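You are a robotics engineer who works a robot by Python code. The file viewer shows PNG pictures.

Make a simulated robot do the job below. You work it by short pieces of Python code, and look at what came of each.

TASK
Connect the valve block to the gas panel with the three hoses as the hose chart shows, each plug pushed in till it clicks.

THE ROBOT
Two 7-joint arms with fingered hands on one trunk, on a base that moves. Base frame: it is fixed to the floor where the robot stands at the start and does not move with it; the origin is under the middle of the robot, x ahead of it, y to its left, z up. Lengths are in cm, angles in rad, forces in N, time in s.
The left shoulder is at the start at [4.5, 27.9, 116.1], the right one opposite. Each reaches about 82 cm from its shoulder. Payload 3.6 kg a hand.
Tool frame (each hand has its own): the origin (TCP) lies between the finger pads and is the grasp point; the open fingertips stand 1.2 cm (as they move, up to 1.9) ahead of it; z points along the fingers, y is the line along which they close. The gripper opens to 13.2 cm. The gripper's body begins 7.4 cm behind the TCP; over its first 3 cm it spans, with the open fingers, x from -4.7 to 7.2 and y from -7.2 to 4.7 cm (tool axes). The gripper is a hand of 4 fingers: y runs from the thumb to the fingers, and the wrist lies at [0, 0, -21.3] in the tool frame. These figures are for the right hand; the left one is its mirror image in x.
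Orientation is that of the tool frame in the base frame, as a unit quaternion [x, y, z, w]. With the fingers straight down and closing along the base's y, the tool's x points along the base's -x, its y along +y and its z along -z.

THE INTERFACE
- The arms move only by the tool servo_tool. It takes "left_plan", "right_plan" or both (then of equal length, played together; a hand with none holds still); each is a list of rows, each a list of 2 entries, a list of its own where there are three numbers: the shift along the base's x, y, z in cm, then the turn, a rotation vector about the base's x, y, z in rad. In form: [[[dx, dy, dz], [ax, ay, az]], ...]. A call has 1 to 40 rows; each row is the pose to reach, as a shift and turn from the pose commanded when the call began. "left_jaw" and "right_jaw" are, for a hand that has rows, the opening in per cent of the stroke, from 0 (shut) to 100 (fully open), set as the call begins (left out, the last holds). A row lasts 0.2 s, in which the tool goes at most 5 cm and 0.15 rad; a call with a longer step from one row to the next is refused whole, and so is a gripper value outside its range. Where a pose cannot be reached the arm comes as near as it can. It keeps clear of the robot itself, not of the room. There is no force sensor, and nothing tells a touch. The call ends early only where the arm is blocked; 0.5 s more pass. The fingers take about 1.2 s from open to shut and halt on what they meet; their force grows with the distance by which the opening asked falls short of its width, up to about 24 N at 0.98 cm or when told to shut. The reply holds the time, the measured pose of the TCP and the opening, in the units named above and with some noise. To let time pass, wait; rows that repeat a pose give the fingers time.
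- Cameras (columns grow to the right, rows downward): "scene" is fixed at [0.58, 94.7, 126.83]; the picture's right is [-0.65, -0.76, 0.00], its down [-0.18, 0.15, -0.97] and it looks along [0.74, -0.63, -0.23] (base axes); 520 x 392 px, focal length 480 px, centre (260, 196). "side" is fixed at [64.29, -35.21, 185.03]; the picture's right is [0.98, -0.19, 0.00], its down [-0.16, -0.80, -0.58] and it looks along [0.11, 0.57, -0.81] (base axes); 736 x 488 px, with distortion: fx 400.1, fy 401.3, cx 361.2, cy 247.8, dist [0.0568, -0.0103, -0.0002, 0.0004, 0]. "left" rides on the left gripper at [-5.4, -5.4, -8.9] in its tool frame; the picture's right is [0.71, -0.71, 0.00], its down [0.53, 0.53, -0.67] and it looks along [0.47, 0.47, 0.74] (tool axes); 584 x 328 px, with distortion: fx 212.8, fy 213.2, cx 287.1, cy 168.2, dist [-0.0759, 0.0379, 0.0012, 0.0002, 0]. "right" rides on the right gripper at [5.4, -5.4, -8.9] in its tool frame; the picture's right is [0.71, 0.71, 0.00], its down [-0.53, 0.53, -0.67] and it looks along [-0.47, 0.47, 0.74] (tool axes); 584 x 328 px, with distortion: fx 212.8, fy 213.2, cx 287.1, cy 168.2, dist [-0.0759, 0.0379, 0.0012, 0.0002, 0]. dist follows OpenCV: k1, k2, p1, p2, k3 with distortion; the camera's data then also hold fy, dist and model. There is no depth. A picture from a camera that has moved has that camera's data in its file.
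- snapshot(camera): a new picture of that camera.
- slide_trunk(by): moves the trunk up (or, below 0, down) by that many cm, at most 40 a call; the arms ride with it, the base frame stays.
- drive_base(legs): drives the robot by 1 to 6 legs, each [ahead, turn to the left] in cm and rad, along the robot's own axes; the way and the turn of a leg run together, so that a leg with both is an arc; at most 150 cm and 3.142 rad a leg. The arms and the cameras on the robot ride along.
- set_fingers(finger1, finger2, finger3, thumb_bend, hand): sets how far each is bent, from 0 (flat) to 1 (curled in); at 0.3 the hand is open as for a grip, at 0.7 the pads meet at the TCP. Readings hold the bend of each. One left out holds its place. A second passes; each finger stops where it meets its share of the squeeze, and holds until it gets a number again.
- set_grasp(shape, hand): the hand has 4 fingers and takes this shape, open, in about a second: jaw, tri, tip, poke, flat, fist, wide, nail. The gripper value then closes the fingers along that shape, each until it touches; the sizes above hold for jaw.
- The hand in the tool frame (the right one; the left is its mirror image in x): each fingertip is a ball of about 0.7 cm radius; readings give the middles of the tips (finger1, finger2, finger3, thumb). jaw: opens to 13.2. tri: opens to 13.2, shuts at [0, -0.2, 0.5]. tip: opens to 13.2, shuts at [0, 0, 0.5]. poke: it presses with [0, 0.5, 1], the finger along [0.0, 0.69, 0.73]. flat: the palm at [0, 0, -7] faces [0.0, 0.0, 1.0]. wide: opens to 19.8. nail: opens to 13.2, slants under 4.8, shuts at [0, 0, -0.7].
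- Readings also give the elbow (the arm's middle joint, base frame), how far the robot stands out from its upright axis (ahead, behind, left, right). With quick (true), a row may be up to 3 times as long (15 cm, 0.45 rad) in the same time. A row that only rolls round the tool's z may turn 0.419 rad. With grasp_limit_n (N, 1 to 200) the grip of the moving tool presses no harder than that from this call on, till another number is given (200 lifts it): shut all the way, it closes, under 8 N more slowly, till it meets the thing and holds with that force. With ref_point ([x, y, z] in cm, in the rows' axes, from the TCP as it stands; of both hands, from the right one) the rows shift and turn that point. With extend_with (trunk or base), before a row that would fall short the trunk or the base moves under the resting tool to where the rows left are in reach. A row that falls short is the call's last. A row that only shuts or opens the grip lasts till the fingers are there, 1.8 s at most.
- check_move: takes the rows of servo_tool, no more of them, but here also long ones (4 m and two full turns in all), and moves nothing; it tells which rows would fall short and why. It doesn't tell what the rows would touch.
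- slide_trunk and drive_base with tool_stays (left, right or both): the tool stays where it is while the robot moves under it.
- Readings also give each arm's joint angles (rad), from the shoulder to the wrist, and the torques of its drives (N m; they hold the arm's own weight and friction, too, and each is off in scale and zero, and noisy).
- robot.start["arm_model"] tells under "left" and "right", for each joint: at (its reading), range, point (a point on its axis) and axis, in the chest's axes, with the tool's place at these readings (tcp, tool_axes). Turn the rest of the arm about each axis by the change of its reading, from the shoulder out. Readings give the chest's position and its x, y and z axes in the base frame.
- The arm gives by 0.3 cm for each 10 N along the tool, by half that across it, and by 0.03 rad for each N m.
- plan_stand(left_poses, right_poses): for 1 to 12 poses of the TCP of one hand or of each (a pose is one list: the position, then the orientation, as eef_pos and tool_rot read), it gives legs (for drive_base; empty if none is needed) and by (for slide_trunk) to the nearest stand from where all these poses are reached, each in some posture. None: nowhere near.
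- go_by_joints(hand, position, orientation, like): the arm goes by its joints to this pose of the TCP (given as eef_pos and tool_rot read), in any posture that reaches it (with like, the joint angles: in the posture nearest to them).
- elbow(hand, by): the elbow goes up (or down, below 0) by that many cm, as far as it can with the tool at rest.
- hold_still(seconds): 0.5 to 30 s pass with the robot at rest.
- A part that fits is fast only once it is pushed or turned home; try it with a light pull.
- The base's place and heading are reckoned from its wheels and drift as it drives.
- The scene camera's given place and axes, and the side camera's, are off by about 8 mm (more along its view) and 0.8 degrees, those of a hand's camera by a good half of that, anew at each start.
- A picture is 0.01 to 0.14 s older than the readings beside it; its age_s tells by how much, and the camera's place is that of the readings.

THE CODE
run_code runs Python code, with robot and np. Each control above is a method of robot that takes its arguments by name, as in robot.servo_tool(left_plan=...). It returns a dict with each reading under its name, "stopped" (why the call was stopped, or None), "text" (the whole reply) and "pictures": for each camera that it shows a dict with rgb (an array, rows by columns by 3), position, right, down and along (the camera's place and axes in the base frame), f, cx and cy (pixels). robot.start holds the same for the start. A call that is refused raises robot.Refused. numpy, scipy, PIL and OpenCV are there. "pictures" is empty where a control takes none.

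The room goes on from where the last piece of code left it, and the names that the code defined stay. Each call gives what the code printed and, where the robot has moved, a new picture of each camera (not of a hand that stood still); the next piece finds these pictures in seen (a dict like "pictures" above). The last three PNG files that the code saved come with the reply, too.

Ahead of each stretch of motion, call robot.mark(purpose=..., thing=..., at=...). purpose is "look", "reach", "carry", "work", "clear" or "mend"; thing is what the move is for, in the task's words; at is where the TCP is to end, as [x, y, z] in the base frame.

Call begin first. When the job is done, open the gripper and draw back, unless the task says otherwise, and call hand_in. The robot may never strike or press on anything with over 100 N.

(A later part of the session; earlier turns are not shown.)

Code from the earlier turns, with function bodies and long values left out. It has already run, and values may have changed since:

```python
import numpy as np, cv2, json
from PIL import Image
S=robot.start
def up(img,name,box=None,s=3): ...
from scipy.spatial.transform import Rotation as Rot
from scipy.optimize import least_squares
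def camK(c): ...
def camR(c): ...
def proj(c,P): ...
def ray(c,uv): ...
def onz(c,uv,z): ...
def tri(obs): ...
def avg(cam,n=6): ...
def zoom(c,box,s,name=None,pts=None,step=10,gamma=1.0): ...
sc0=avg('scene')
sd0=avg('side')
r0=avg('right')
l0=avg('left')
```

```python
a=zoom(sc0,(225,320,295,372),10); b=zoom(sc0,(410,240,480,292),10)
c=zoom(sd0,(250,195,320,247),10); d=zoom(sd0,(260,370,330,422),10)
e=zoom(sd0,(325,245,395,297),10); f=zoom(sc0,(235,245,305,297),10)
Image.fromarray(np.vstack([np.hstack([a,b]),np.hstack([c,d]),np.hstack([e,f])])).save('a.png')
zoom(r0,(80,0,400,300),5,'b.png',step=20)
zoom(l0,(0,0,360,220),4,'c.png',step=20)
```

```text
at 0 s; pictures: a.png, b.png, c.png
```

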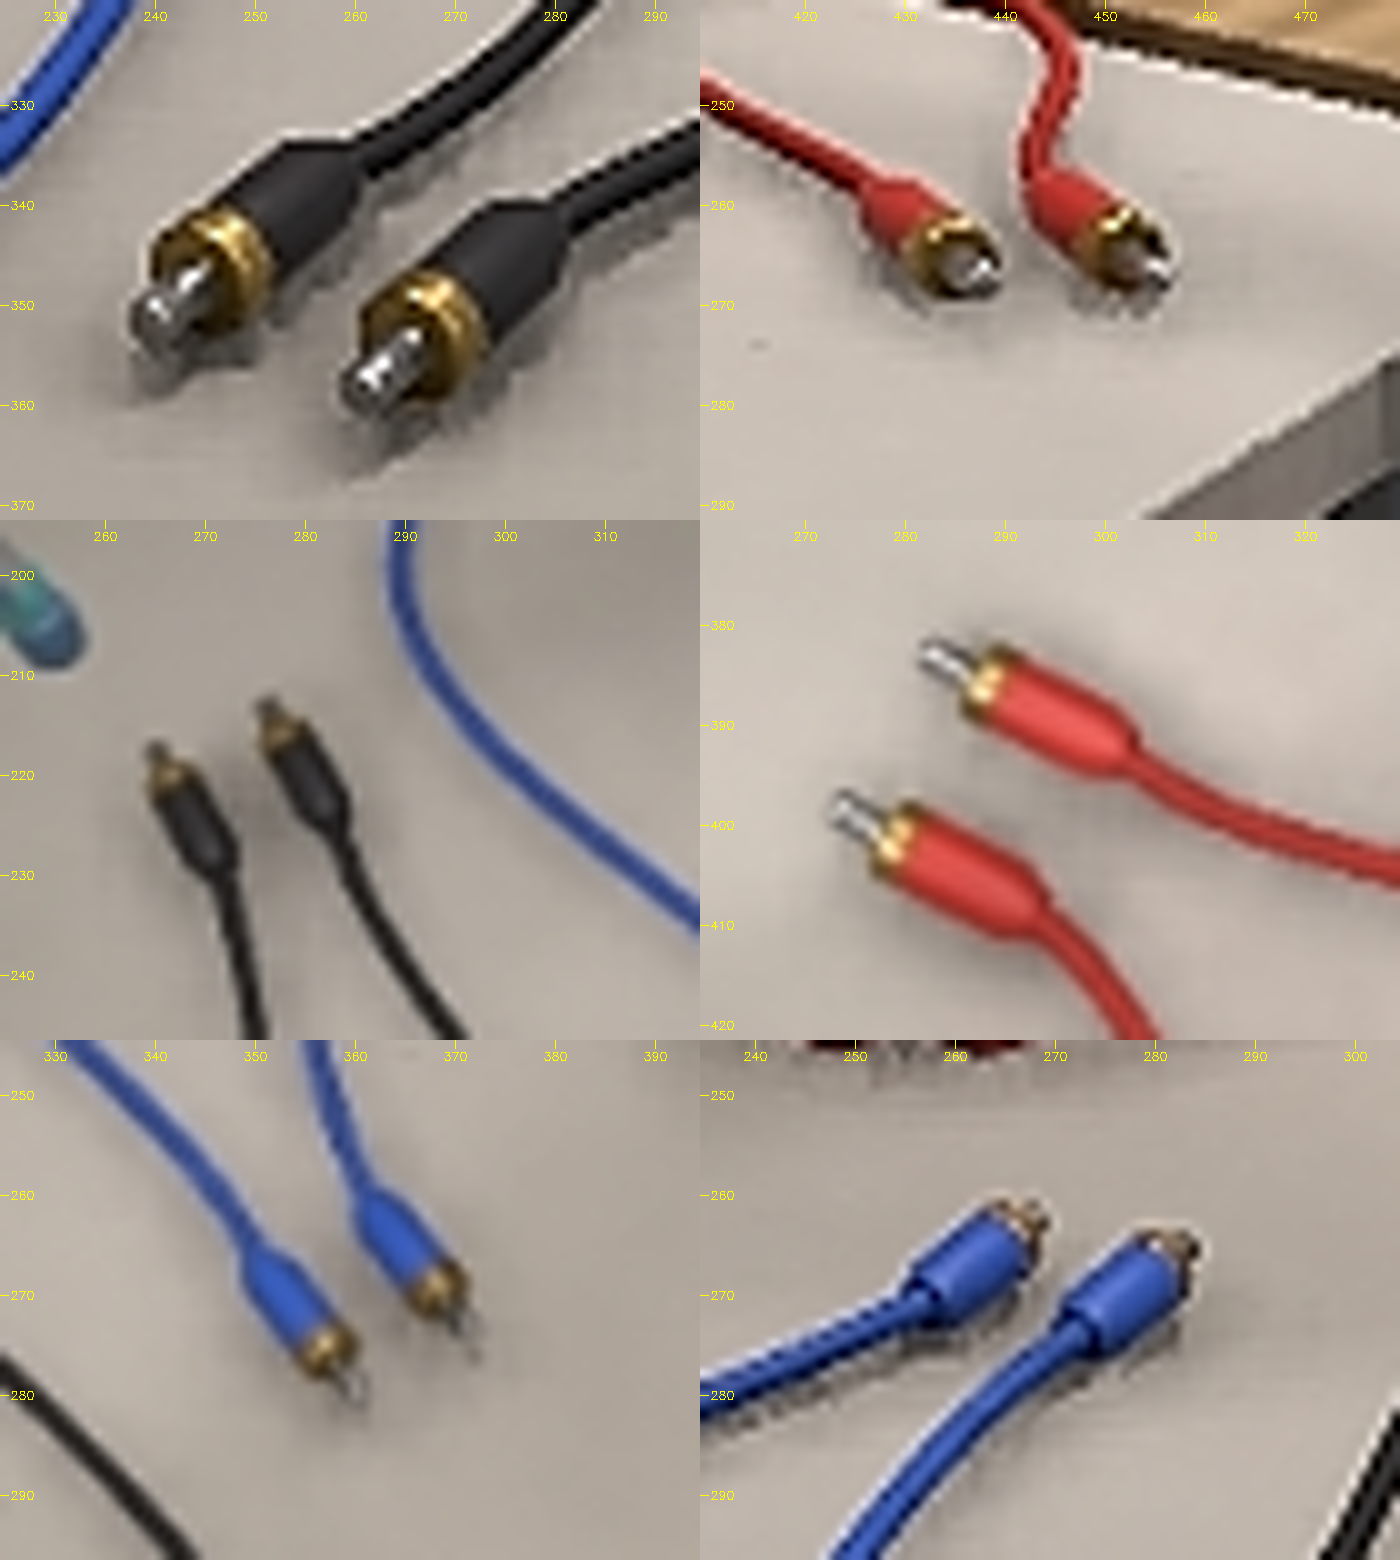

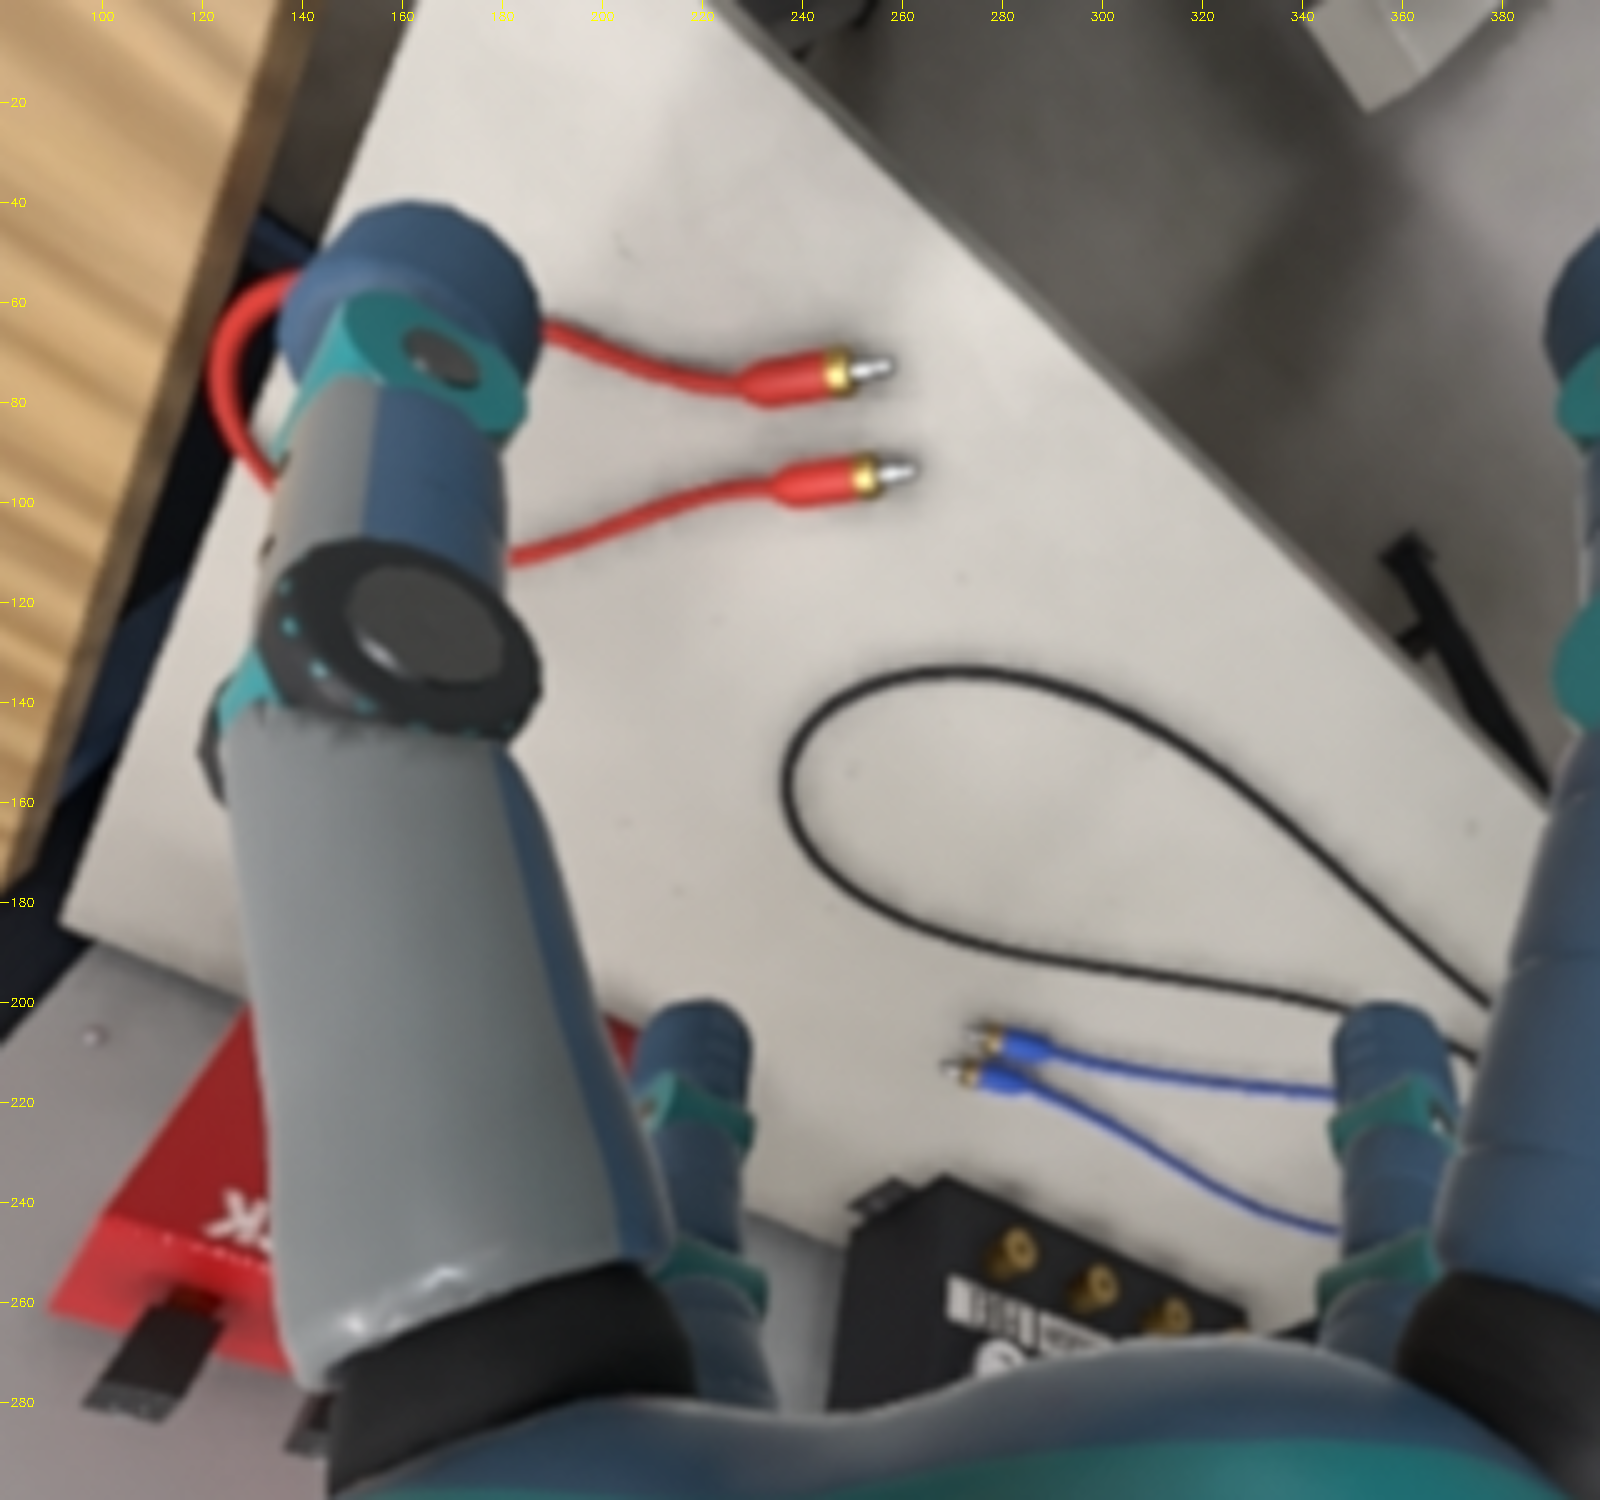

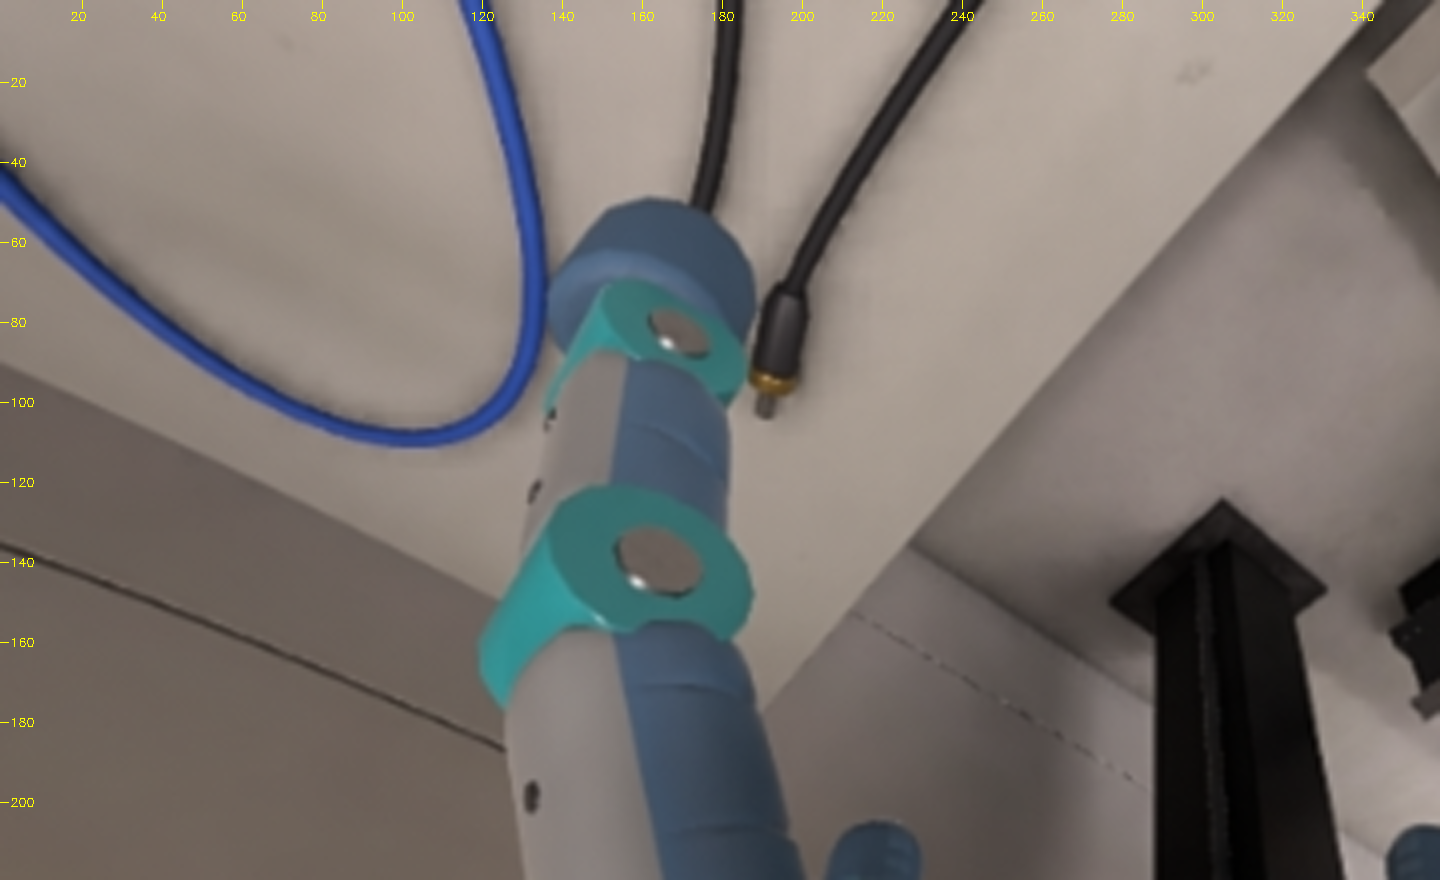

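```python
OBS={
'AIR':{'sc':(96.7,279.7),'sd':(366.3,169.3)},
'OXY':{'sc':(134.6,268.6),'sd':(372.9,186.3),'r':(314.5,262.5)},
'NIT':{'sc':(168.8,258.4),'sd':(379.3,204.1),'r':(299.5,255.9)},
'FUEL':{'sc':(199.4,249.5),'sd':(386.1,223.5),'r':(283.3,249.1)},
'A':{'sc':(283.9,225.0),'sd':(413.5,300.7)},
'B':{'sc':(304.4,219.0),'sd':(423.5,328.3)},
'C':{'sc':(323.4,213.5),'sd':(434.5,358.3)},
'pTFL':{'sc':(57.8,209.1),'sd':(372.3,123.7)},
'pTBL':{'sc':(34.5,197.6),'sd':(408.1,117.7)},
'pTFR':{'sc':(206.6,182.2),'sd':(404.3,201.7)},
'pTBR':{'sc':(177.8,174.4),'sd':(445.9,193.9)},
'pBFR':{'sc':(209.6,262.9),'sd':(398.7,244.5),'r':(268.5,234.3)},
'vTFL':{'sc':(262.4,172),'sd':(425.7,253.1)},
'vTBL':{'sc':(231.8,166.6),'sd':(471.5,243.7)},
'vTFR':{'sc':(327.3,160.5),'sd':(467.5,352.9),'r':(100.1,242.3)},
'vTBR':{'sd':(520.3,340.1),'r':(89.1,261.1)},
'vBFR':{'sc':(325.6,226),'sd':(450.1,382.5)},
'vBFL':{'sc':(262.9,246.3),'sd':(416.3,293.1)},
's1':{'sc':(262.1,147.9),'sd':(456.5,253.1)},
's2':{'sc':(283.4,145),'sd':(470.3,283.1)},
's3':{'sc':(303.1,142.5),'sd':(485.9,315.9)},
'k1t':{'sc':(240.2,351.5),'sd':(276,212.7)},
'k1c':{'sc':(245.5,346.3),'sd':(277.6,215.8)},
'k1b':{'sc':(259.5,336.2),'sd':(283.3,225.8)},
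'k2t':{'sc':(261,358.3),'sd':(264.9,217.2),'l':(190.8,103.3)},
'k2c':{'sc':(266.5,352.8),'sd':(266.4,220.3),'l':(192.8,94.5)},
'k2b':{'sc':(280.5,342),'sd':(272,230.3),'l':(197.5,70.8)},
'r1t':{'sc':(438,267),'sd':(281.8,382.6),'r':(262.5,93.5)},
'r1c':{'sc':(434.5,265),'sd':(288.4,385.8),'r':(252.5,94.9)},
'r1b':{'sc':(426.5,258.7),'sd':(303,393),'r':(233.9,96.9)},
'r2t':{'sc':(455.5,266.8),'sd':(272.8,397.8),'r':(257.9,72.9)},
'r2c':{'sc':(451.5,264.3),'sd':(279.2,401.7),'r':(247.1,74.1)},
'r2b':{'sc':(443.5,257.5),'sd':(293.7,409.3),'r':(227.9,76.7)},
'b1c':{'sc':(265.5,264),'sd':(368.3,269.6),'r':(273.3,214.1)},
'b1b':{'sc':(256,270.5),'sd':(360.5,260),'r':(285.1,216.7)},
'b2c':{'sc':(280.5,267),'sd':(357.2,275.3),'r':(278.1,207.5)},
'b2b':{'sc':(271.8,273.8),'sd':(349.5,265.5),'r':(289.9,210.1)},
'tFR':{'sd':(528,417),'r':(91.1,183.9)},
'tNL':{'sd':(236.2,181),'l':(None)},
}
del OBS['tNL']
CAM0={'sc':sc0,'sd':sd0,'r':r0,'l':l0}
def adj(c,p):
    c=dict(c); R=camR(c); dR=Rot.from_rotvec(p[3:6]).as_matrix()
    R2=dR@R
    c['position']=np.array(c['position'])+R.T@p[:3]
    c['right'],c['down'],c['along']=R2
    return c
names=list(OBS)
P0=np.array([tri([(CAM0[k],v) for k,v in OBS[n].items()])[0] for n in names])
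cn=list(CAM0)
sig={'sc':[.5,.5,.8,.009,.009,.009],'sd':[.5,.5,.8,.009,.009,.009],'r':[.28,.28,.4,.006,.006,.006],'l':[.28,.28,.4,.006,.006,.006]}
def res(x):
    cs={k:adj(CAM0[k],x[6*i:6*i+6]) for i,k in enumerate(cn)}
    P=x[24:].reshape(-1,3); r=[]
    for i,k in enumerate(cn):
        r+=list(x[6*i:6*i+6]/np.array(sig[k]))
        idx=[j for j,n in enumerate(names) if k in OBS[n]]
        r+=list(((proj(cs[k],P[idx])-np.array([OBS[names[j]][k] for j in idx]))/0.5).ravel())
    d=dict(zip(names,P))
    for grp in (['AIR','OXY','NIT','FUEL','A','B','C'],['pTFL','pTBL','pTFR','pTBR'],['vTFL','vTBL','vTFR','vTBR'],['k1c','k2c','r1c','r2c','b1c','b2c'],['pBFR','vBFR','vBFL','tFR']):
        z=np.array([d[g][2] for g in grp]); r+=list((z-z.mean())/0.12)
    return np.array(r)
sol=least_squares(res,np.r_[np.zeros(24),P0.ravel()])
print(sol.cost, sol.x[:24].reshape(4,6))
PT=dict(zip(names,sol.x[24:].reshape(-1,3)))
CS={k:adj(CAM0[k],sol.x[6*i:6*i+6]) for i,k in enumerate(cn)}
for n,p in zip(names,P0): print(n,PT[n],p,[np.round(proj(CS[k],PT[n])[0]-v,1) for k,v in OBS[n].items()])
```

```text
17.794193853527826 [[ 0.136  0.366 -0.399  0.002 -0.001 -0.003]
 [ 0.049  0.09   0.582  0.002  0.001  0.002]
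 [ 0.032  0.062 -0.215 -0.001 -0.001  0.   ]
 [-0.049 -0.038 -0.22  -0.     0.003 -0.001]]
AIR [85.287 63.272 89.539] [85.431 63.281 90.057] [array([0. , 0.1]), array([ 0.1, -0. ])]
OXY [85.867 55.17  89.486] [86.043 55.165 89.718] [array([ 0.1, -0.1]), array([ 0.1, -0. ]), array([0.2, 0.1])]
NIT [86.241 47.095 89.51 ] [86.406 47.101 89.743] [array([0., 0.]), array([0.1, 0.2]), array([0.2, 0.3])]
FUEL [86.585 39.091 89.524] [86.734 39.098 89.783] [array([0., 0.]), array([0.1, 0.1]), array([0.2, 0.1])]
A [87.729 12.037 89.54 ] [87.894 12.08  90.08 ] [array([-0.1,  0. ]), array([-0. ,  0.1])]
B [88.129  3.984 89.535] [88.297  4.021 90.082] [array([-0.1,  0. ]), array([-0. ,  0.1])]
C [88.513 -4.02  89.543] [88.673 -3.996 90.112] [array([-0.2, -0. ]), array([-0.1,  0.2])]
pTFL [ 88.03   68.18  103.817] [ 88.223  68.217 104.256] [array([ 0., -0.]), array([ 0. , -0.1])]
pTBL [ 99.858  68.795 103.855] [100.083  68.829 104.291] [array([0. , 0.1]), array([ 0. , -0.1])]
pTFR [ 89.767  34.446 103.807] [ 89.956  34.533 104.224] [array([ 0.1, -0. ]), array([ 0.1, -0.2])]
pTBR [101.571  34.917 103.88 ] [101.785  34.977 104.335] [array([0.1, 0.3]), array([ 0.1, -0.1])]
pBFR [89.718 34.41  84.179] [89.833 34.412 84.543] [array([-0.2, -0. ]), array([-0.1,  0. ]), array([-0.1, -0.5])]
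vTFL [ 90.592  16.984 103.878] [ 90.787  17.06  104.332] [array([-0.1, -0.1]), array([-0.1,  0.1])]
vTBL [102.536  17.606 103.818] [102.783  17.673 104.182] [array([-0.1, -0.4]), array([-0.1,  0.1])]
vTFR [ 91.925  -8.838 103.894] [ 92.102  -8.792 104.075] [array([-0.3, -0.3]), array([-0.1,  0.1]), array([ 0. , -0.2])]
vTBR [103.756  -8.205 103.906] [104.085  -8.168 103.717] [array([0., 0.]), array([ 0.1, -0.1])]
vBFR [91.818 -8.803 84.118] [91.966 -8.793 84.7  ] [array([-0.4, -0.1]), array([-0.2,  0.2])]
vBFL [90.485 16.93  84.094] [90.653 16.964 84.612] [array([-0.1, -0.1]), array([-0.1,  0.1])]
s1 [ 95.888  12.423 108.98 ] [ 96.117  12.502 109.406] [array([0.1, 0.1]), array([ 0.1, -0.1])]
s2 [ 96.247   4.318 108.972] [ 96.489   4.389 109.41 ] [array([0.3, 0.2]), array([ 0.1, -0.2])]
s3 [ 96.626  -3.707 108.978] [ 96.865  -3.658 109.422] [array([0.1, 0.1]), array([ 0. , -0.1])]
k1t [53.461 53.604 85.198] [53.601 53.658 85.843] [array([-0.1, -0. ]), array([-0.1,  0.1])]
k1c [53.936 52.141 85.3  ] [54.05  52.193 85.946] [array([0. , 0.1]), array([0.1, 0. ])]
k1b [55.351 48.009 84.921] [55.479 48.06  85.548] [array([0., 0.]), array([ 0., -0.])]
k2t [49.817 52.402 85.236] [49.837 52.322 85.787] [array([0.1, 0.1]), array([-0.2, -0. ]), array([-0.2, -0.1])]
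k2c [50.335 50.795 85.279] [50.314 50.753 85.881] [array([0.3, 0.1]), array([0.2, 0.4]), array([-0.4,  0.2])]
k2b [51.651 46.801 85.069] [51.663 46.746 85.632] [array([-0.6, -0.2]), array([-0.3, -0.1]), array([ 0.5, -0.2])]
r1t [51.236 -1.282 85.436] [51.325 -1.284 86.024] [array([0.1, 0.1]), array([-0. , -0.2]), array([-0.1, -0. ])]
r1c [52.788 -2.401 85.259] [52.855 -2.376 85.822] [array([-0.2, -0.4]), array([0.3, 0.2]), array([ 0.4, -0.2])]
r1b [55.997 -4.713 85.085] [56.064 -4.67  85.666] [array([0.5, 0.4]), array([-0.1,  0.2]), array([-0.2,  0.7])]
r2t [48.848 -4.436 85.409] [48.944 -4.422 86.033] [array([-0.3, -0.1]), array([-0.2, -0.1]), array([-0. , -0.2])]
r2c [50.389 -5.649 85.28 ] [50.457 -5.602 85.897] [array([-0.1, -0.3]), array([0.4, 0.1]), array([ 0.4, -0.2])]
r2b [53.477 -7.939 85.282] [53.56  -7.887 85.903] [array([0.6, 0.5]), array([-0.2, -0.2]), array([-0.5,  0.5])]
b1c [78.451 26.548 85.265] [78.569 26.548 85.579] [array([-0.1, -0.1]), array([-0.2,  0. ]), array([-0.1, -0.1])]
b1b [77.032 30.47  85.089] [77.127 30.441 85.4  ] [array([0.3, 0.2]), array([ 0.3, -0.2]), array([0.1, 0.2])]
b2c [74.857 25.222 85.287] [74.972 25.219 85.637] [array([-0.3, -0.2]), array([-0.3,  0.1]), array([-0.1, -0.3])]
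b2b [73.414 29.051 85.111] [73.52  29.024 85.451] [array([ 0.1, -0. ]), array([0.2, 0.1]), array([0.3, 0.1])]
tFR [107.169 -19.457  84.045] [107.523 -19.472  83.691] [array([-0.1, -0.4]), array([-0.5, -0.1])]
at 0 s; pictures: none, as the robot has not moved
```

```python
zoom(sd0,(0,100,300,488),4,'a.png',step=20,gamma=0.8)
zoom(r0,(200,0,584,328),4,'b.png',step=20,gamma=0.6)
zoom(sc0,(300,0,520,392),4,'c.png',step=20,gamma=0.6)
for uv in [(236.3,181),(261,487),(528,417),(270,487)]: print(onz(CS['sd'],uv,84.1))
for uv in [(10,296),(506,258),(256,392),(104,391)]: print(onz(CS['sc'],uv,84.1))
```

```text
[40.936 71.625 84.1  ]
[ 45.214 -21.819  84.1  ]
[107.138 -19.551  84.1  ]
[ 47.087 -22.203  84.1  ]
[101.383  75.181  84.1  ]
[ 45.143 -22.262  84.1  ]
[45.323 57.205 84.1  ]
[59.425 73.249 84.1  ]
at 0 s; pictures: a.png, b.png, c.png
```

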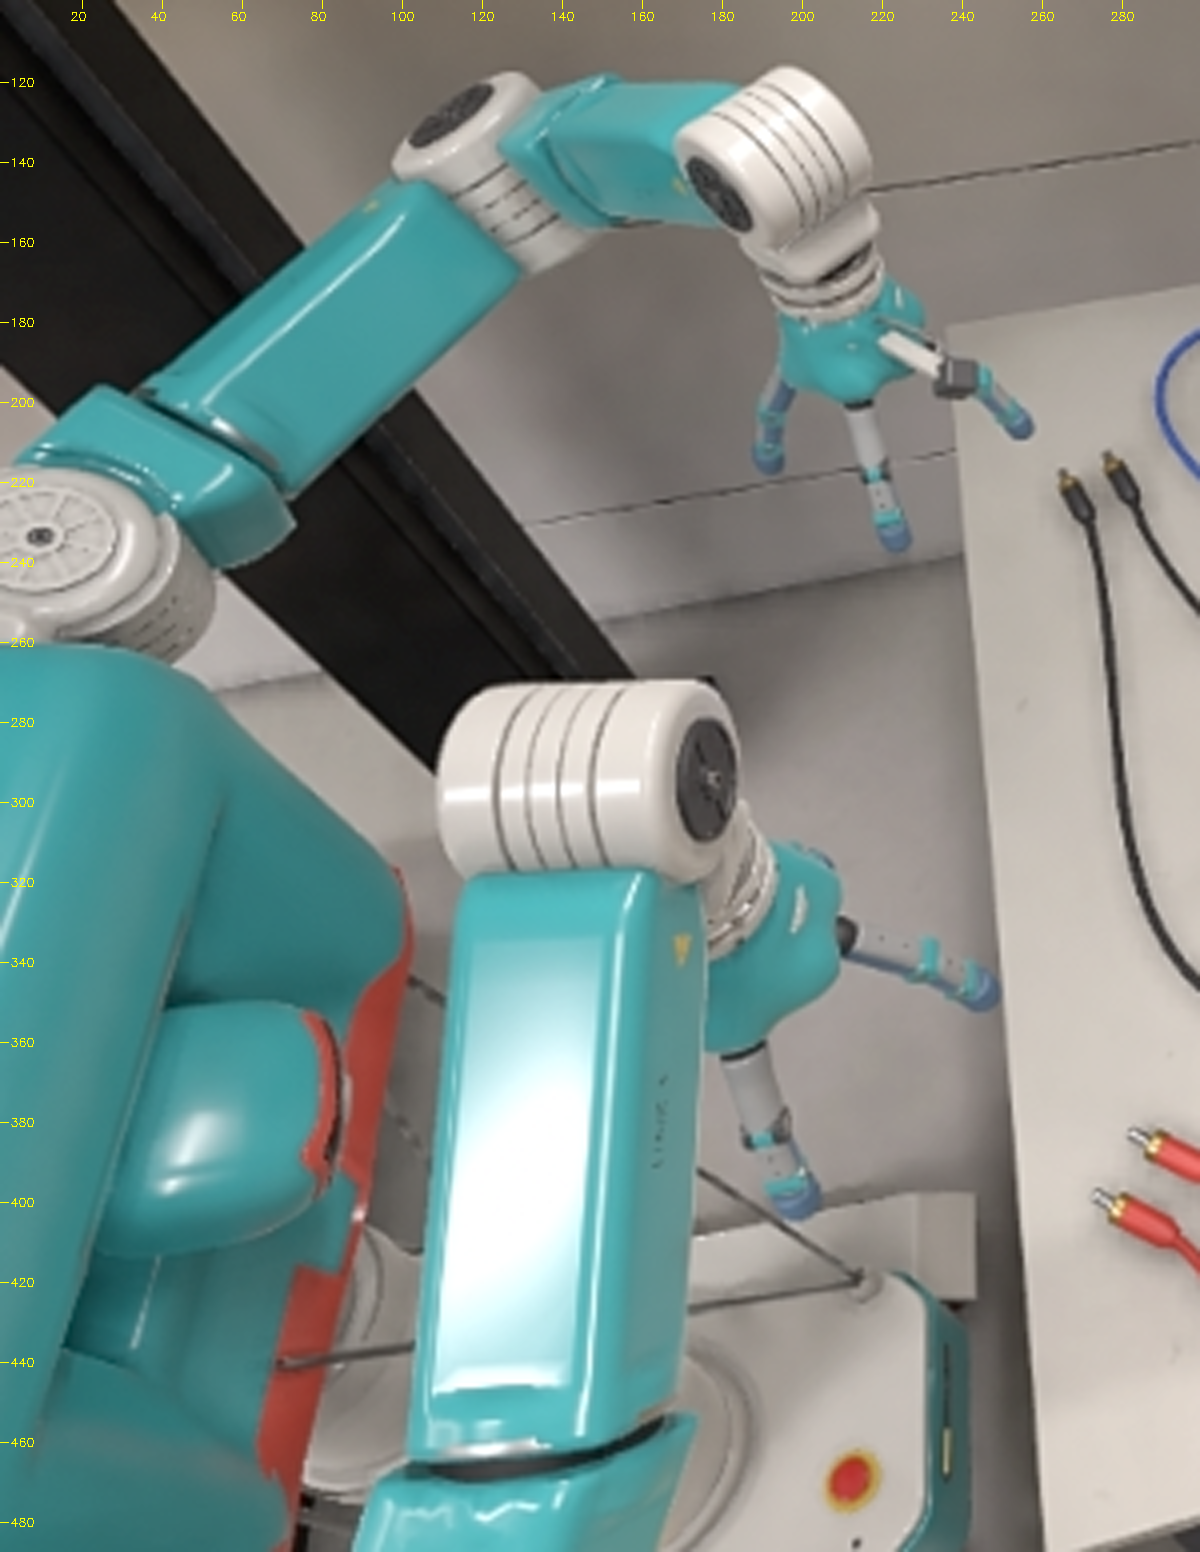

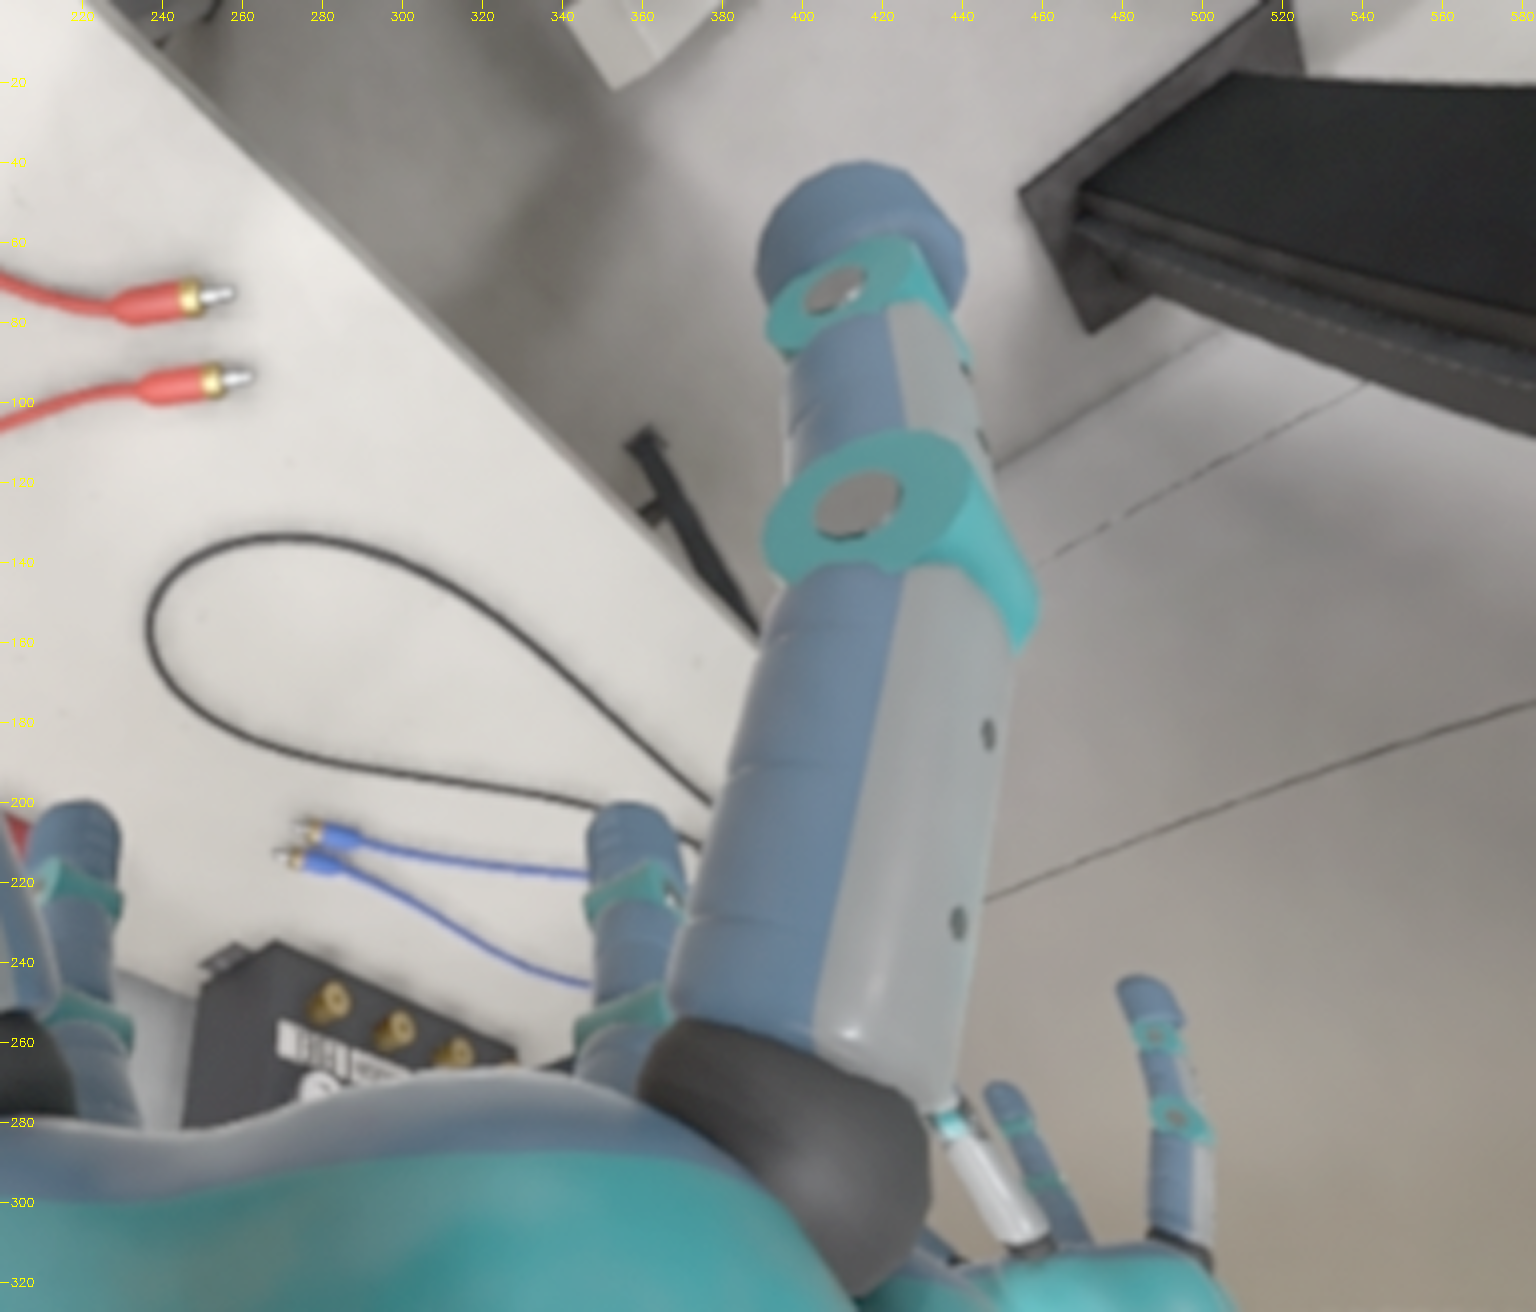

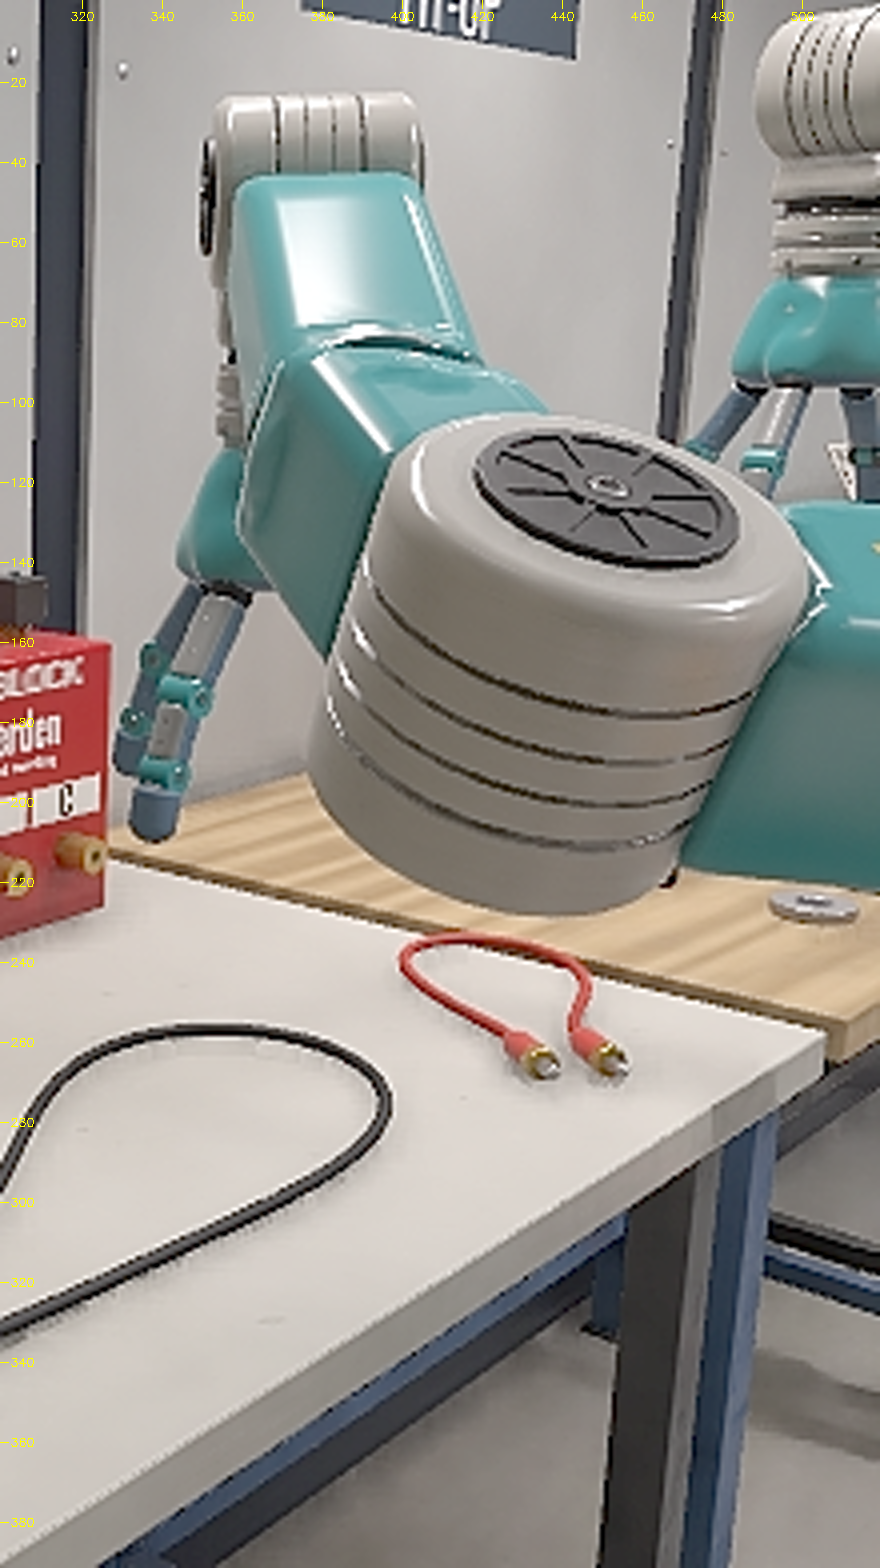

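```python
print('base corner',tri([(CS['r'],(353.5,22)),(CS['l'],(341,18)),(CS['sd'],(243,398))]))
for uv in [(454,47),(472,83)]: print('post plate r',onz(CS['r'],uv,1))
for uv in [(305,124),(277,150),(331,147)]: print('post plate l',onz(CS['l'],uv,1))
print('leg foot',onz(CS['r'],(360,110),0))
for z in (20,25,30,35): print(z,onz(CS['sd'],(232,430),z),onz(CS['sd'],(241,470),z),onz(CS['sd'],(213,470),z))
for z in (90,100,110,120): print('chest',z,onz(CS['sd'],(102,335),z),onz(CS['sd'],(80,440),z))
AM=S['arm_model']
def fk(side,q,full=False):
    m=AM[side]; R=np.eye(3); t=np.zeros(3); pts=[];axs=[]
    for i in range(7):
        a=np.array(m['axis'][i]);a=a/np.linalg.norm(a);p=np.array(m['point'][i])
        pts.append(R@p+t);axs.append(R@a)
        Ri=Rot.from_rotvec(a*(q[i]-m['at'][i])).as_matrix()
        t=R@(p-Ri@p)+t; R=R@Ri
    P=R@np.array(m['tcp'])+t; Rt=R@np.array(m['tool_axes']).T
    return (P,Rt,np.array(pts),np.array(axs)) if full else (P,Rt)
def toolR(yaw,tilt,k=0):
    # plug points along yaw; fingers point down and forward by tilt; k quarter turns about tool z
    R0=np.array([[-1,0,0],[0,1,0],[0,0,-1.]]).T
    return Rot.from_euler('z',yaw).as_matrix()@Rot.from_euler('y',-tilt).as_matrix()@R0@Rot.from_euler('z',k*np.pi/2).as_matrix()
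print(toolR(0,0.6))
def pose(p,R): return [float(v) for v in p]+[float(v) for v in Rot.from_matrix(R).as_quat()]
T=np.radians(33)
L=[pose([83,63,90],toolR(.05,T)),pose([83.5,55,90],toolR(.05,T)),pose([84,39,90],toolR(.05,T))]
Rr=[pose([85.5,12,90],toolR(.05,T)),pose([86.5,-4,90],toolR(.05,T))]
print(robot.plan_stand(left_poses=L))
print(robot.plan_stand(left_poses=L,right_poses=Rr))
print(robot.plan_stand(left_poses=L+Rr))
```

```text
base corner (array([24.271, 21.588,  8.552]), [array([-1.1,  0.6]), array([-0. ,  0.7]), array([-0.7,  0.2])])
post plate r [-9.269 70.809  1.   ]
post plate r [-10.778  98.832   1.   ]
post plate l [-7.29  70.713  1.   ]
post plate l [-8.779 98.155  1.   ]
post plate l [-33.259  70.087   1.   ]
leg foot [47.083 67.614  0.   ]
20 [22.985  7.051 20.   ] [26.193 -6.841 20.   ] [16.482 -4.813 20.   ]
25 [24.244  5.774 25.   ] [27.354 -7.695 25.   ] [17.938 -5.729 25.   ]
30 [25.502  4.497 30.   ] [28.515 -8.55  30.   ] [19.394 -6.645 30.   ]
35 [26.761  3.22  35.   ] [29.676 -9.405 35.   ] [20.85  -7.561 35.   ]
chest 90 [ 9.581 17.629 90.   ] [ 9.553 -6.178 90.   ]
chest 100 [ 15.381  12.064 100.   ] [ 15.356  -9.224 100.   ]
chest 110 [ 21.18   6.5  110.  ] [ 21.158 -12.269 110.   ]
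chest 120 [ 26.98    0.935 120.   ] [ 26.961 -15.314 120.   ]
[[-0.825  0.     0.565]
 [ 0.     1.     0.   ]
 [-0.565  0.    -0.825]]
{'stopped': None, 'text': 'legs: [[0.0, 0.244], [30.92, 0.0], [0.0, -0.244]]\nby: 0.0', 'legs': [[0.0, 0.244], [30.92, 0.0], [0.0, -0.244]], 'by': 0.0, 'pictures': {}}
{'stopped': None, 'text': 'legs: [[0.0, 0.464], [33.54, 0.0], [0.0, -0.464]]\nby: 0.0', 'legs': [[0.0, 0.464], [33.54, 0.0], [0.0, -0.464]], 'by': 0.0, 'pictures': {}}
{'stopped': None, 'text': 'legs: [[0.0, 0.321], [23.72, 0.0], [0.0, -0.845]]\nby: 0.0', 'legs': [[0.0, 0.321], [23.72, 0.0], [0.0, -0.845]], 'by': 0.0, 'pictures': {}}
at 0 s; pictures: scene, side
```

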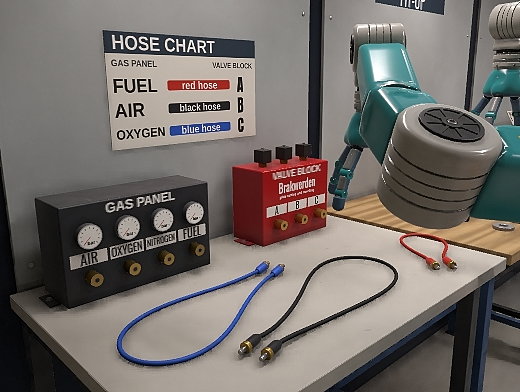

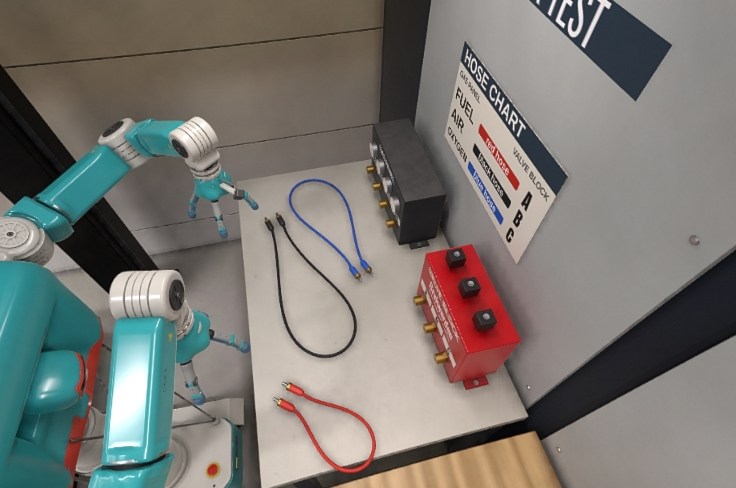

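```python
def chest_of(bx,by,h,dz=0):
    Rz=Rot.from_euler('z',h).as_matrix()
    return np.array([bx,by,0])+Rz@np.array([0.5,0.1,114.82+dz]), Rz@np.array(S['chest axes']).T
def ik(side,p,R,chest,q0,it=120,mid=0.02):
    cp,cR=chest; pt=cR.T@(np.array(p)-cp); Rt=cR.T@R
    rg=np.array(AM[side]['range']); q=np.array(q0,float); c=rg.mean(1); w=(rg[:,1]-rg[:,0])/2
    for i in range(it):
        P,Rc,pts,axs=fk(side,q,True)
        e=np.r_[(pt-P)/30,Rot.from_matrix(Rt@Rc.T).as_rotvec()]
        J=np.vstack([np.cross(axs,P-pts).T/30,axs.T])
        Jp=J.T@np.linalg.inv(J@J.T+1e-3*np.eye(6))
        u=(q-c)/w
        dq=Jp@e+(np.eye(7)-Jp@J)@(-(mid*5 if i<it-15 else 0)*u**5/w*3)
        n=np.abs(dq).max()
        if n>0.3:dq*=0.3/n
        q=np.clip(q+dq,rg[:,0],rg[:,1])
    P,Rc,pts,axs=fk(side,q,True)
    err=np.linalg.norm(pt-P)+30*np.linalg.norm(Rot.from_matrix(Rt@Rc.T).as_rotvec())
    return q,err,np.minimum(q-rg[:,0],rg[:,1]-q),cp+cR@pts[3]
Q0={'left':S['left_joint angles'],'right':S['right_joint angles']}
d=np.radians
tasks={'AIR':([83,63,90],3),'OXY':([83.5,55,90],3),'FUEL':([84,39,90],3),'A':([85.5,12,90],3),'B':([86,4,90],3),'C':([86.5,-4,90],3),
'b1':([77.8,28.3,86],-70),'b2':([74.2,27,86],-70),'k1':([54.5,50.3,86],109),'k2':([51,49,86],109),'r1':([54.3,-3.5,86],144),'r2':([52,-6.7,86],144)}
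for st in [(25,15,0,0),(25,20,0,0),(25,15,0,5)]:
    print('stand',st)
    ch=chest_of(*st)
    for n,(p,yaw) in tasks.items():
        out=n
        for side,k in (('left',0),('right',-1),('right',1)):
            if side=='right' and n in('AIR','OXY'): continue
            q,err,mg,el=ik(side,p,toolR(d(yaw),T,k),ch,Q0[side],it=60)
            out+=f' | {side[0]}{k} e{err:.1f} m{mg.min():.2f}(j{mg.argmin()+1}) q4 {q[3]:.2f} q7 {q[6]:.2f}'
        print(out)
```

```text
stand (25, 15, 0, 0)
AIR | l0 e0.0 m0.90(j5) q4 1.53 q7 -1.02
OXY | l0 e0.0 m0.76(j5) q4 1.65 q7 -0.76
FUEL | l0 e0.0 m0.64(j5) q4 1.69 q7 -0.35 | r-1 e15.1 m0.00(j2) q4 0.11 q7 -2.08 | r1 e14.8 m0.00(j2) q4 0.13 q7 1.07
A | l0 e0.0 m0.57(j2) q4 1.03 q7 -0.15 | r-1 e0.0 m0.81(j2) q4 1.30 q7 -1.82 | r1 e0.0 m0.75(j6) q4 1.30 q7 1.23
B | l0 e0.2 m0.07(j2) q4 0.19 q7 -0.53 | r-1 e0.0 m0.89(j6) q4 1.46 q7 -1.88 | r1 e0.0 m0.76(j6) q4 1.46 q7 1.16
C | l0 e11.5 m0.00(j2) q4 0.07 q7 -0.49 | r-1 e0.0 m0.95(j6) q4 1.55 q7 -2.00 | r1 e0.0 m0.81(j6) q4 1.54 q7 1.03
b1 | l0 e0.0 m0.94(j4) q4 1.58 q7 -1.97 | r-1 e16.0 m0.13(j2) q4 0.38 q7 -0.83 | r1 e19.4 m0.00(j2) q4 0.03 q7 2.14
b2 | l0 e0.0 m0.77(j4) q4 1.74 q7 -1.82 | r-1 e11.8 m0.12(j2) q4 0.45 q7 -0.77 | r1 e13.1 m0.00(j2) q4 0.17 q7 2.22
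k1 | l0 e0.0 m0.28(j4) q4 2.23 q7 1.77 | r-1 e9.9 m0.00(j2) q4 0.56 q7 2.43 | r1 e19.8 m0.00(j2) q4 0.37 q7 -0.82
k2 | l0 e0.0 m0.17(j4) q4 2.34 q7 1.91 | r-1 e5.1 m0.00(j2) q4 0.75 q7 2.61 | r1 e5.2 m0.00(j2) q4 0.75 q7 -0.53
r1 | l0 e15.0 m0.06(j2) q4 0.40 q7 2.17 | r-1 e0.0 m0.48(j4) q4 2.03 q7 1.66 | r1 e0.0 m0.48(j4) q4 2.03 q7 -1.45
r2 | l0 e19.3 m0.06(j2) q4 0.43 q7 2.25 | r-1 e0.0 m0.39(j4) q4 2.12 q7 1.62 | r1 e0.0 m0.39(j4) q4 2.12 q7 -1.49
stand (25, 20, 0, 0)
AIR | l0 e0.0 m0.80(j5) q4 1.63 q7 -0.85
OXY | l0 e0.0 m0.69(j5) q4 1.70 q7 -0.62
FUEL | l0 e0.0 m0.65(j5) q4 1.66 q7 -0.24 | r-1 e7.7 m0.12(j2) q4 0.38 q7 -2.00 | r1 e8.9 m0.11(j2) q4 0.33 q7 1.11
A | l0 e0.0 m0.36(j2) q4 0.73 q7 -0.25 | r-1 e0.0 m0.87(j6) q4 1.43 q7 -1.84 | r1 e0.0 m0.75(j6) q4 1.43 q7 1.20
B | l0 e6.6 m0.00(j2) q4 0.08 q7 -0.53 | r-1 e0.0 m0.91(j6) q4 1.54 q7 -1.94 | r1 e0.0 m0.78(j6) q4 1.54 q7 1.09
C | l0 e18.3 m0.00(j2) q4 0.09 q7 -0.42 | r-1 e0.0 m0.92(j7) q4 1.58 q7 -2.09 | r1 e0.0 m0.84(j6) q4 1.57 q7 0.94
b1 | l0 e0.0 m0.97(j4) q4 1.54 q7 -1.86 | r-1 e8.1 m0.13(j2) q4 0.43 q7 -0.86 | r1 e8.9 m0.00(j2) q4 0.13 q7 2.13
b2 | l0 e0.0 m0.81(j4) q4 1.70 q7 -1.70 | r-1 e6.3 m0.07(j2) q4 0.33 q7 -0.88 | r1 e6.3 m0.09(j2) q4 0.39 q7 2.28
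k1 | l0 e0.0 m0.32(j4) q4 2.19 q7 1.88 | r-1 e0.0 m0.10(j2) q4 0.90 q7 2.61 | r1 e0.0 m0.09(j2) q4 0.90 q7 -0.53
k2 | l0 e0.0 m0.22(j4) q4 2.29 q7 2.03 | r-1 e0.0 m0.16(j2) q4 1.13 q7 2.82 | r1 e0.0 m0.16(j2) q4 1.13 q7 -0.32
r1 | l0 e24.7 m0.08(j2) q4 0.33 q7 2.20 | r-1 e0.0 m0.48(j4) q4 2.03 q7 1.53 | r1 e0.0 m0.49(j4) q4 2.03 q7 -1.58
r2 | l0 e29.4 m0.08(j2) q4 0.33 q7 2.26 | r-1 e0.0 m0.41(j4) q4 2.10 q7 1.47 | r1 e0.0 m0.42(j4) q4 2.10 q7 -1.64
stand (25, 15, 0, 5)
AIR | l0 e0.0 m0.83(j5) q4 1.47 q7 -1.01
OXY | l0 e0.0 m0.67(j5) q4 1.59 q7 -0.75
FUEL | l0 e0.0 m0.54(j5) q4 1.63 q7 -0.32 | r-1 e16.7 m0.00(j2) q4 0.13 q7 -2.03 | r1 e13.8 m0.00(j2) q4 0.17 q7 1.13
A | l0 e0.0 m0.51(j2) q4 0.94 q7 -0.14 | r-1 e0.0 m0.75(j2) q4 1.23 q7 -1.81 | r1 e0.0 m0.73(j2) q4 1.23 q7 1.22
B | l0 e1.4 m0.01(j2) q4 0.10 q7 -0.54 | r-1 e0.0 m0.95(j6) q4 1.40 q7 -1.87 | r1 e0.0 m0.81(j6) q4 1.40 q7 1.14
C | l0 e12.6 m0.00(j2) q4 0.10 q7 -0.43 | r-1 e0.0 m1.01(j6) q4 1.48 q7 -1.97 | r1 e0.0 m0.86(j6) q4 1.48 q7 1.01
b1 | l0 e0.0 m0.97(j7) q4 1.49 q7 -2.03 | r-1 e16.1 m0.13(j2) q4 0.43 q7 -0.78 | r1 e21.9 m0.00(j2) q4 0.03 q7 2.18
b2 | l0 e0.0 m0.85(j4) q4 1.66 q7 -1.87 | r-1 e21.2 m0.00(j2) q4 0.03 q7 -0.94 | r1 e14.2 m0.00(j2) q4 0.18 q7 2.26
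k1 | l0 e0.0 m0.37(j4) q4 2.14 q7 1.78 | r-1 e65.2 m0.00(j2) q4 0.03 q7 1.28 | r1 e41.4 m0.00(j2) q4 0.03 q7 -1.56
k2 | l0 e0.0 m0.26(j4) q4 2.25 q7 1.91 | r-1 e12.1 m0.00(j2) q4 0.63 q7 2.51 | r1 e12.1 m0.00(j2) q4 0.63 q7 -0.63
r1 | l0 e18.7 m0.07(j2) q4 0.39 q7 2.16 | r-1 e0.0 m0.56(j4) q4 1.95 q7 1.61 | r1 e0.0 m0.57(j4) q4 1.95 q7 -1.51
r2 | l0 e22.9 m0.07(j2) q4 0.42 q7 2.24 | r-1 e0.0 m0.47(j4) q4 2.04 q7 1.57 | r1 e0.0 m0.48(j4) q4 2.03 q7 -1.55
at 0 s; pictures: none, as the robot has not moved
```

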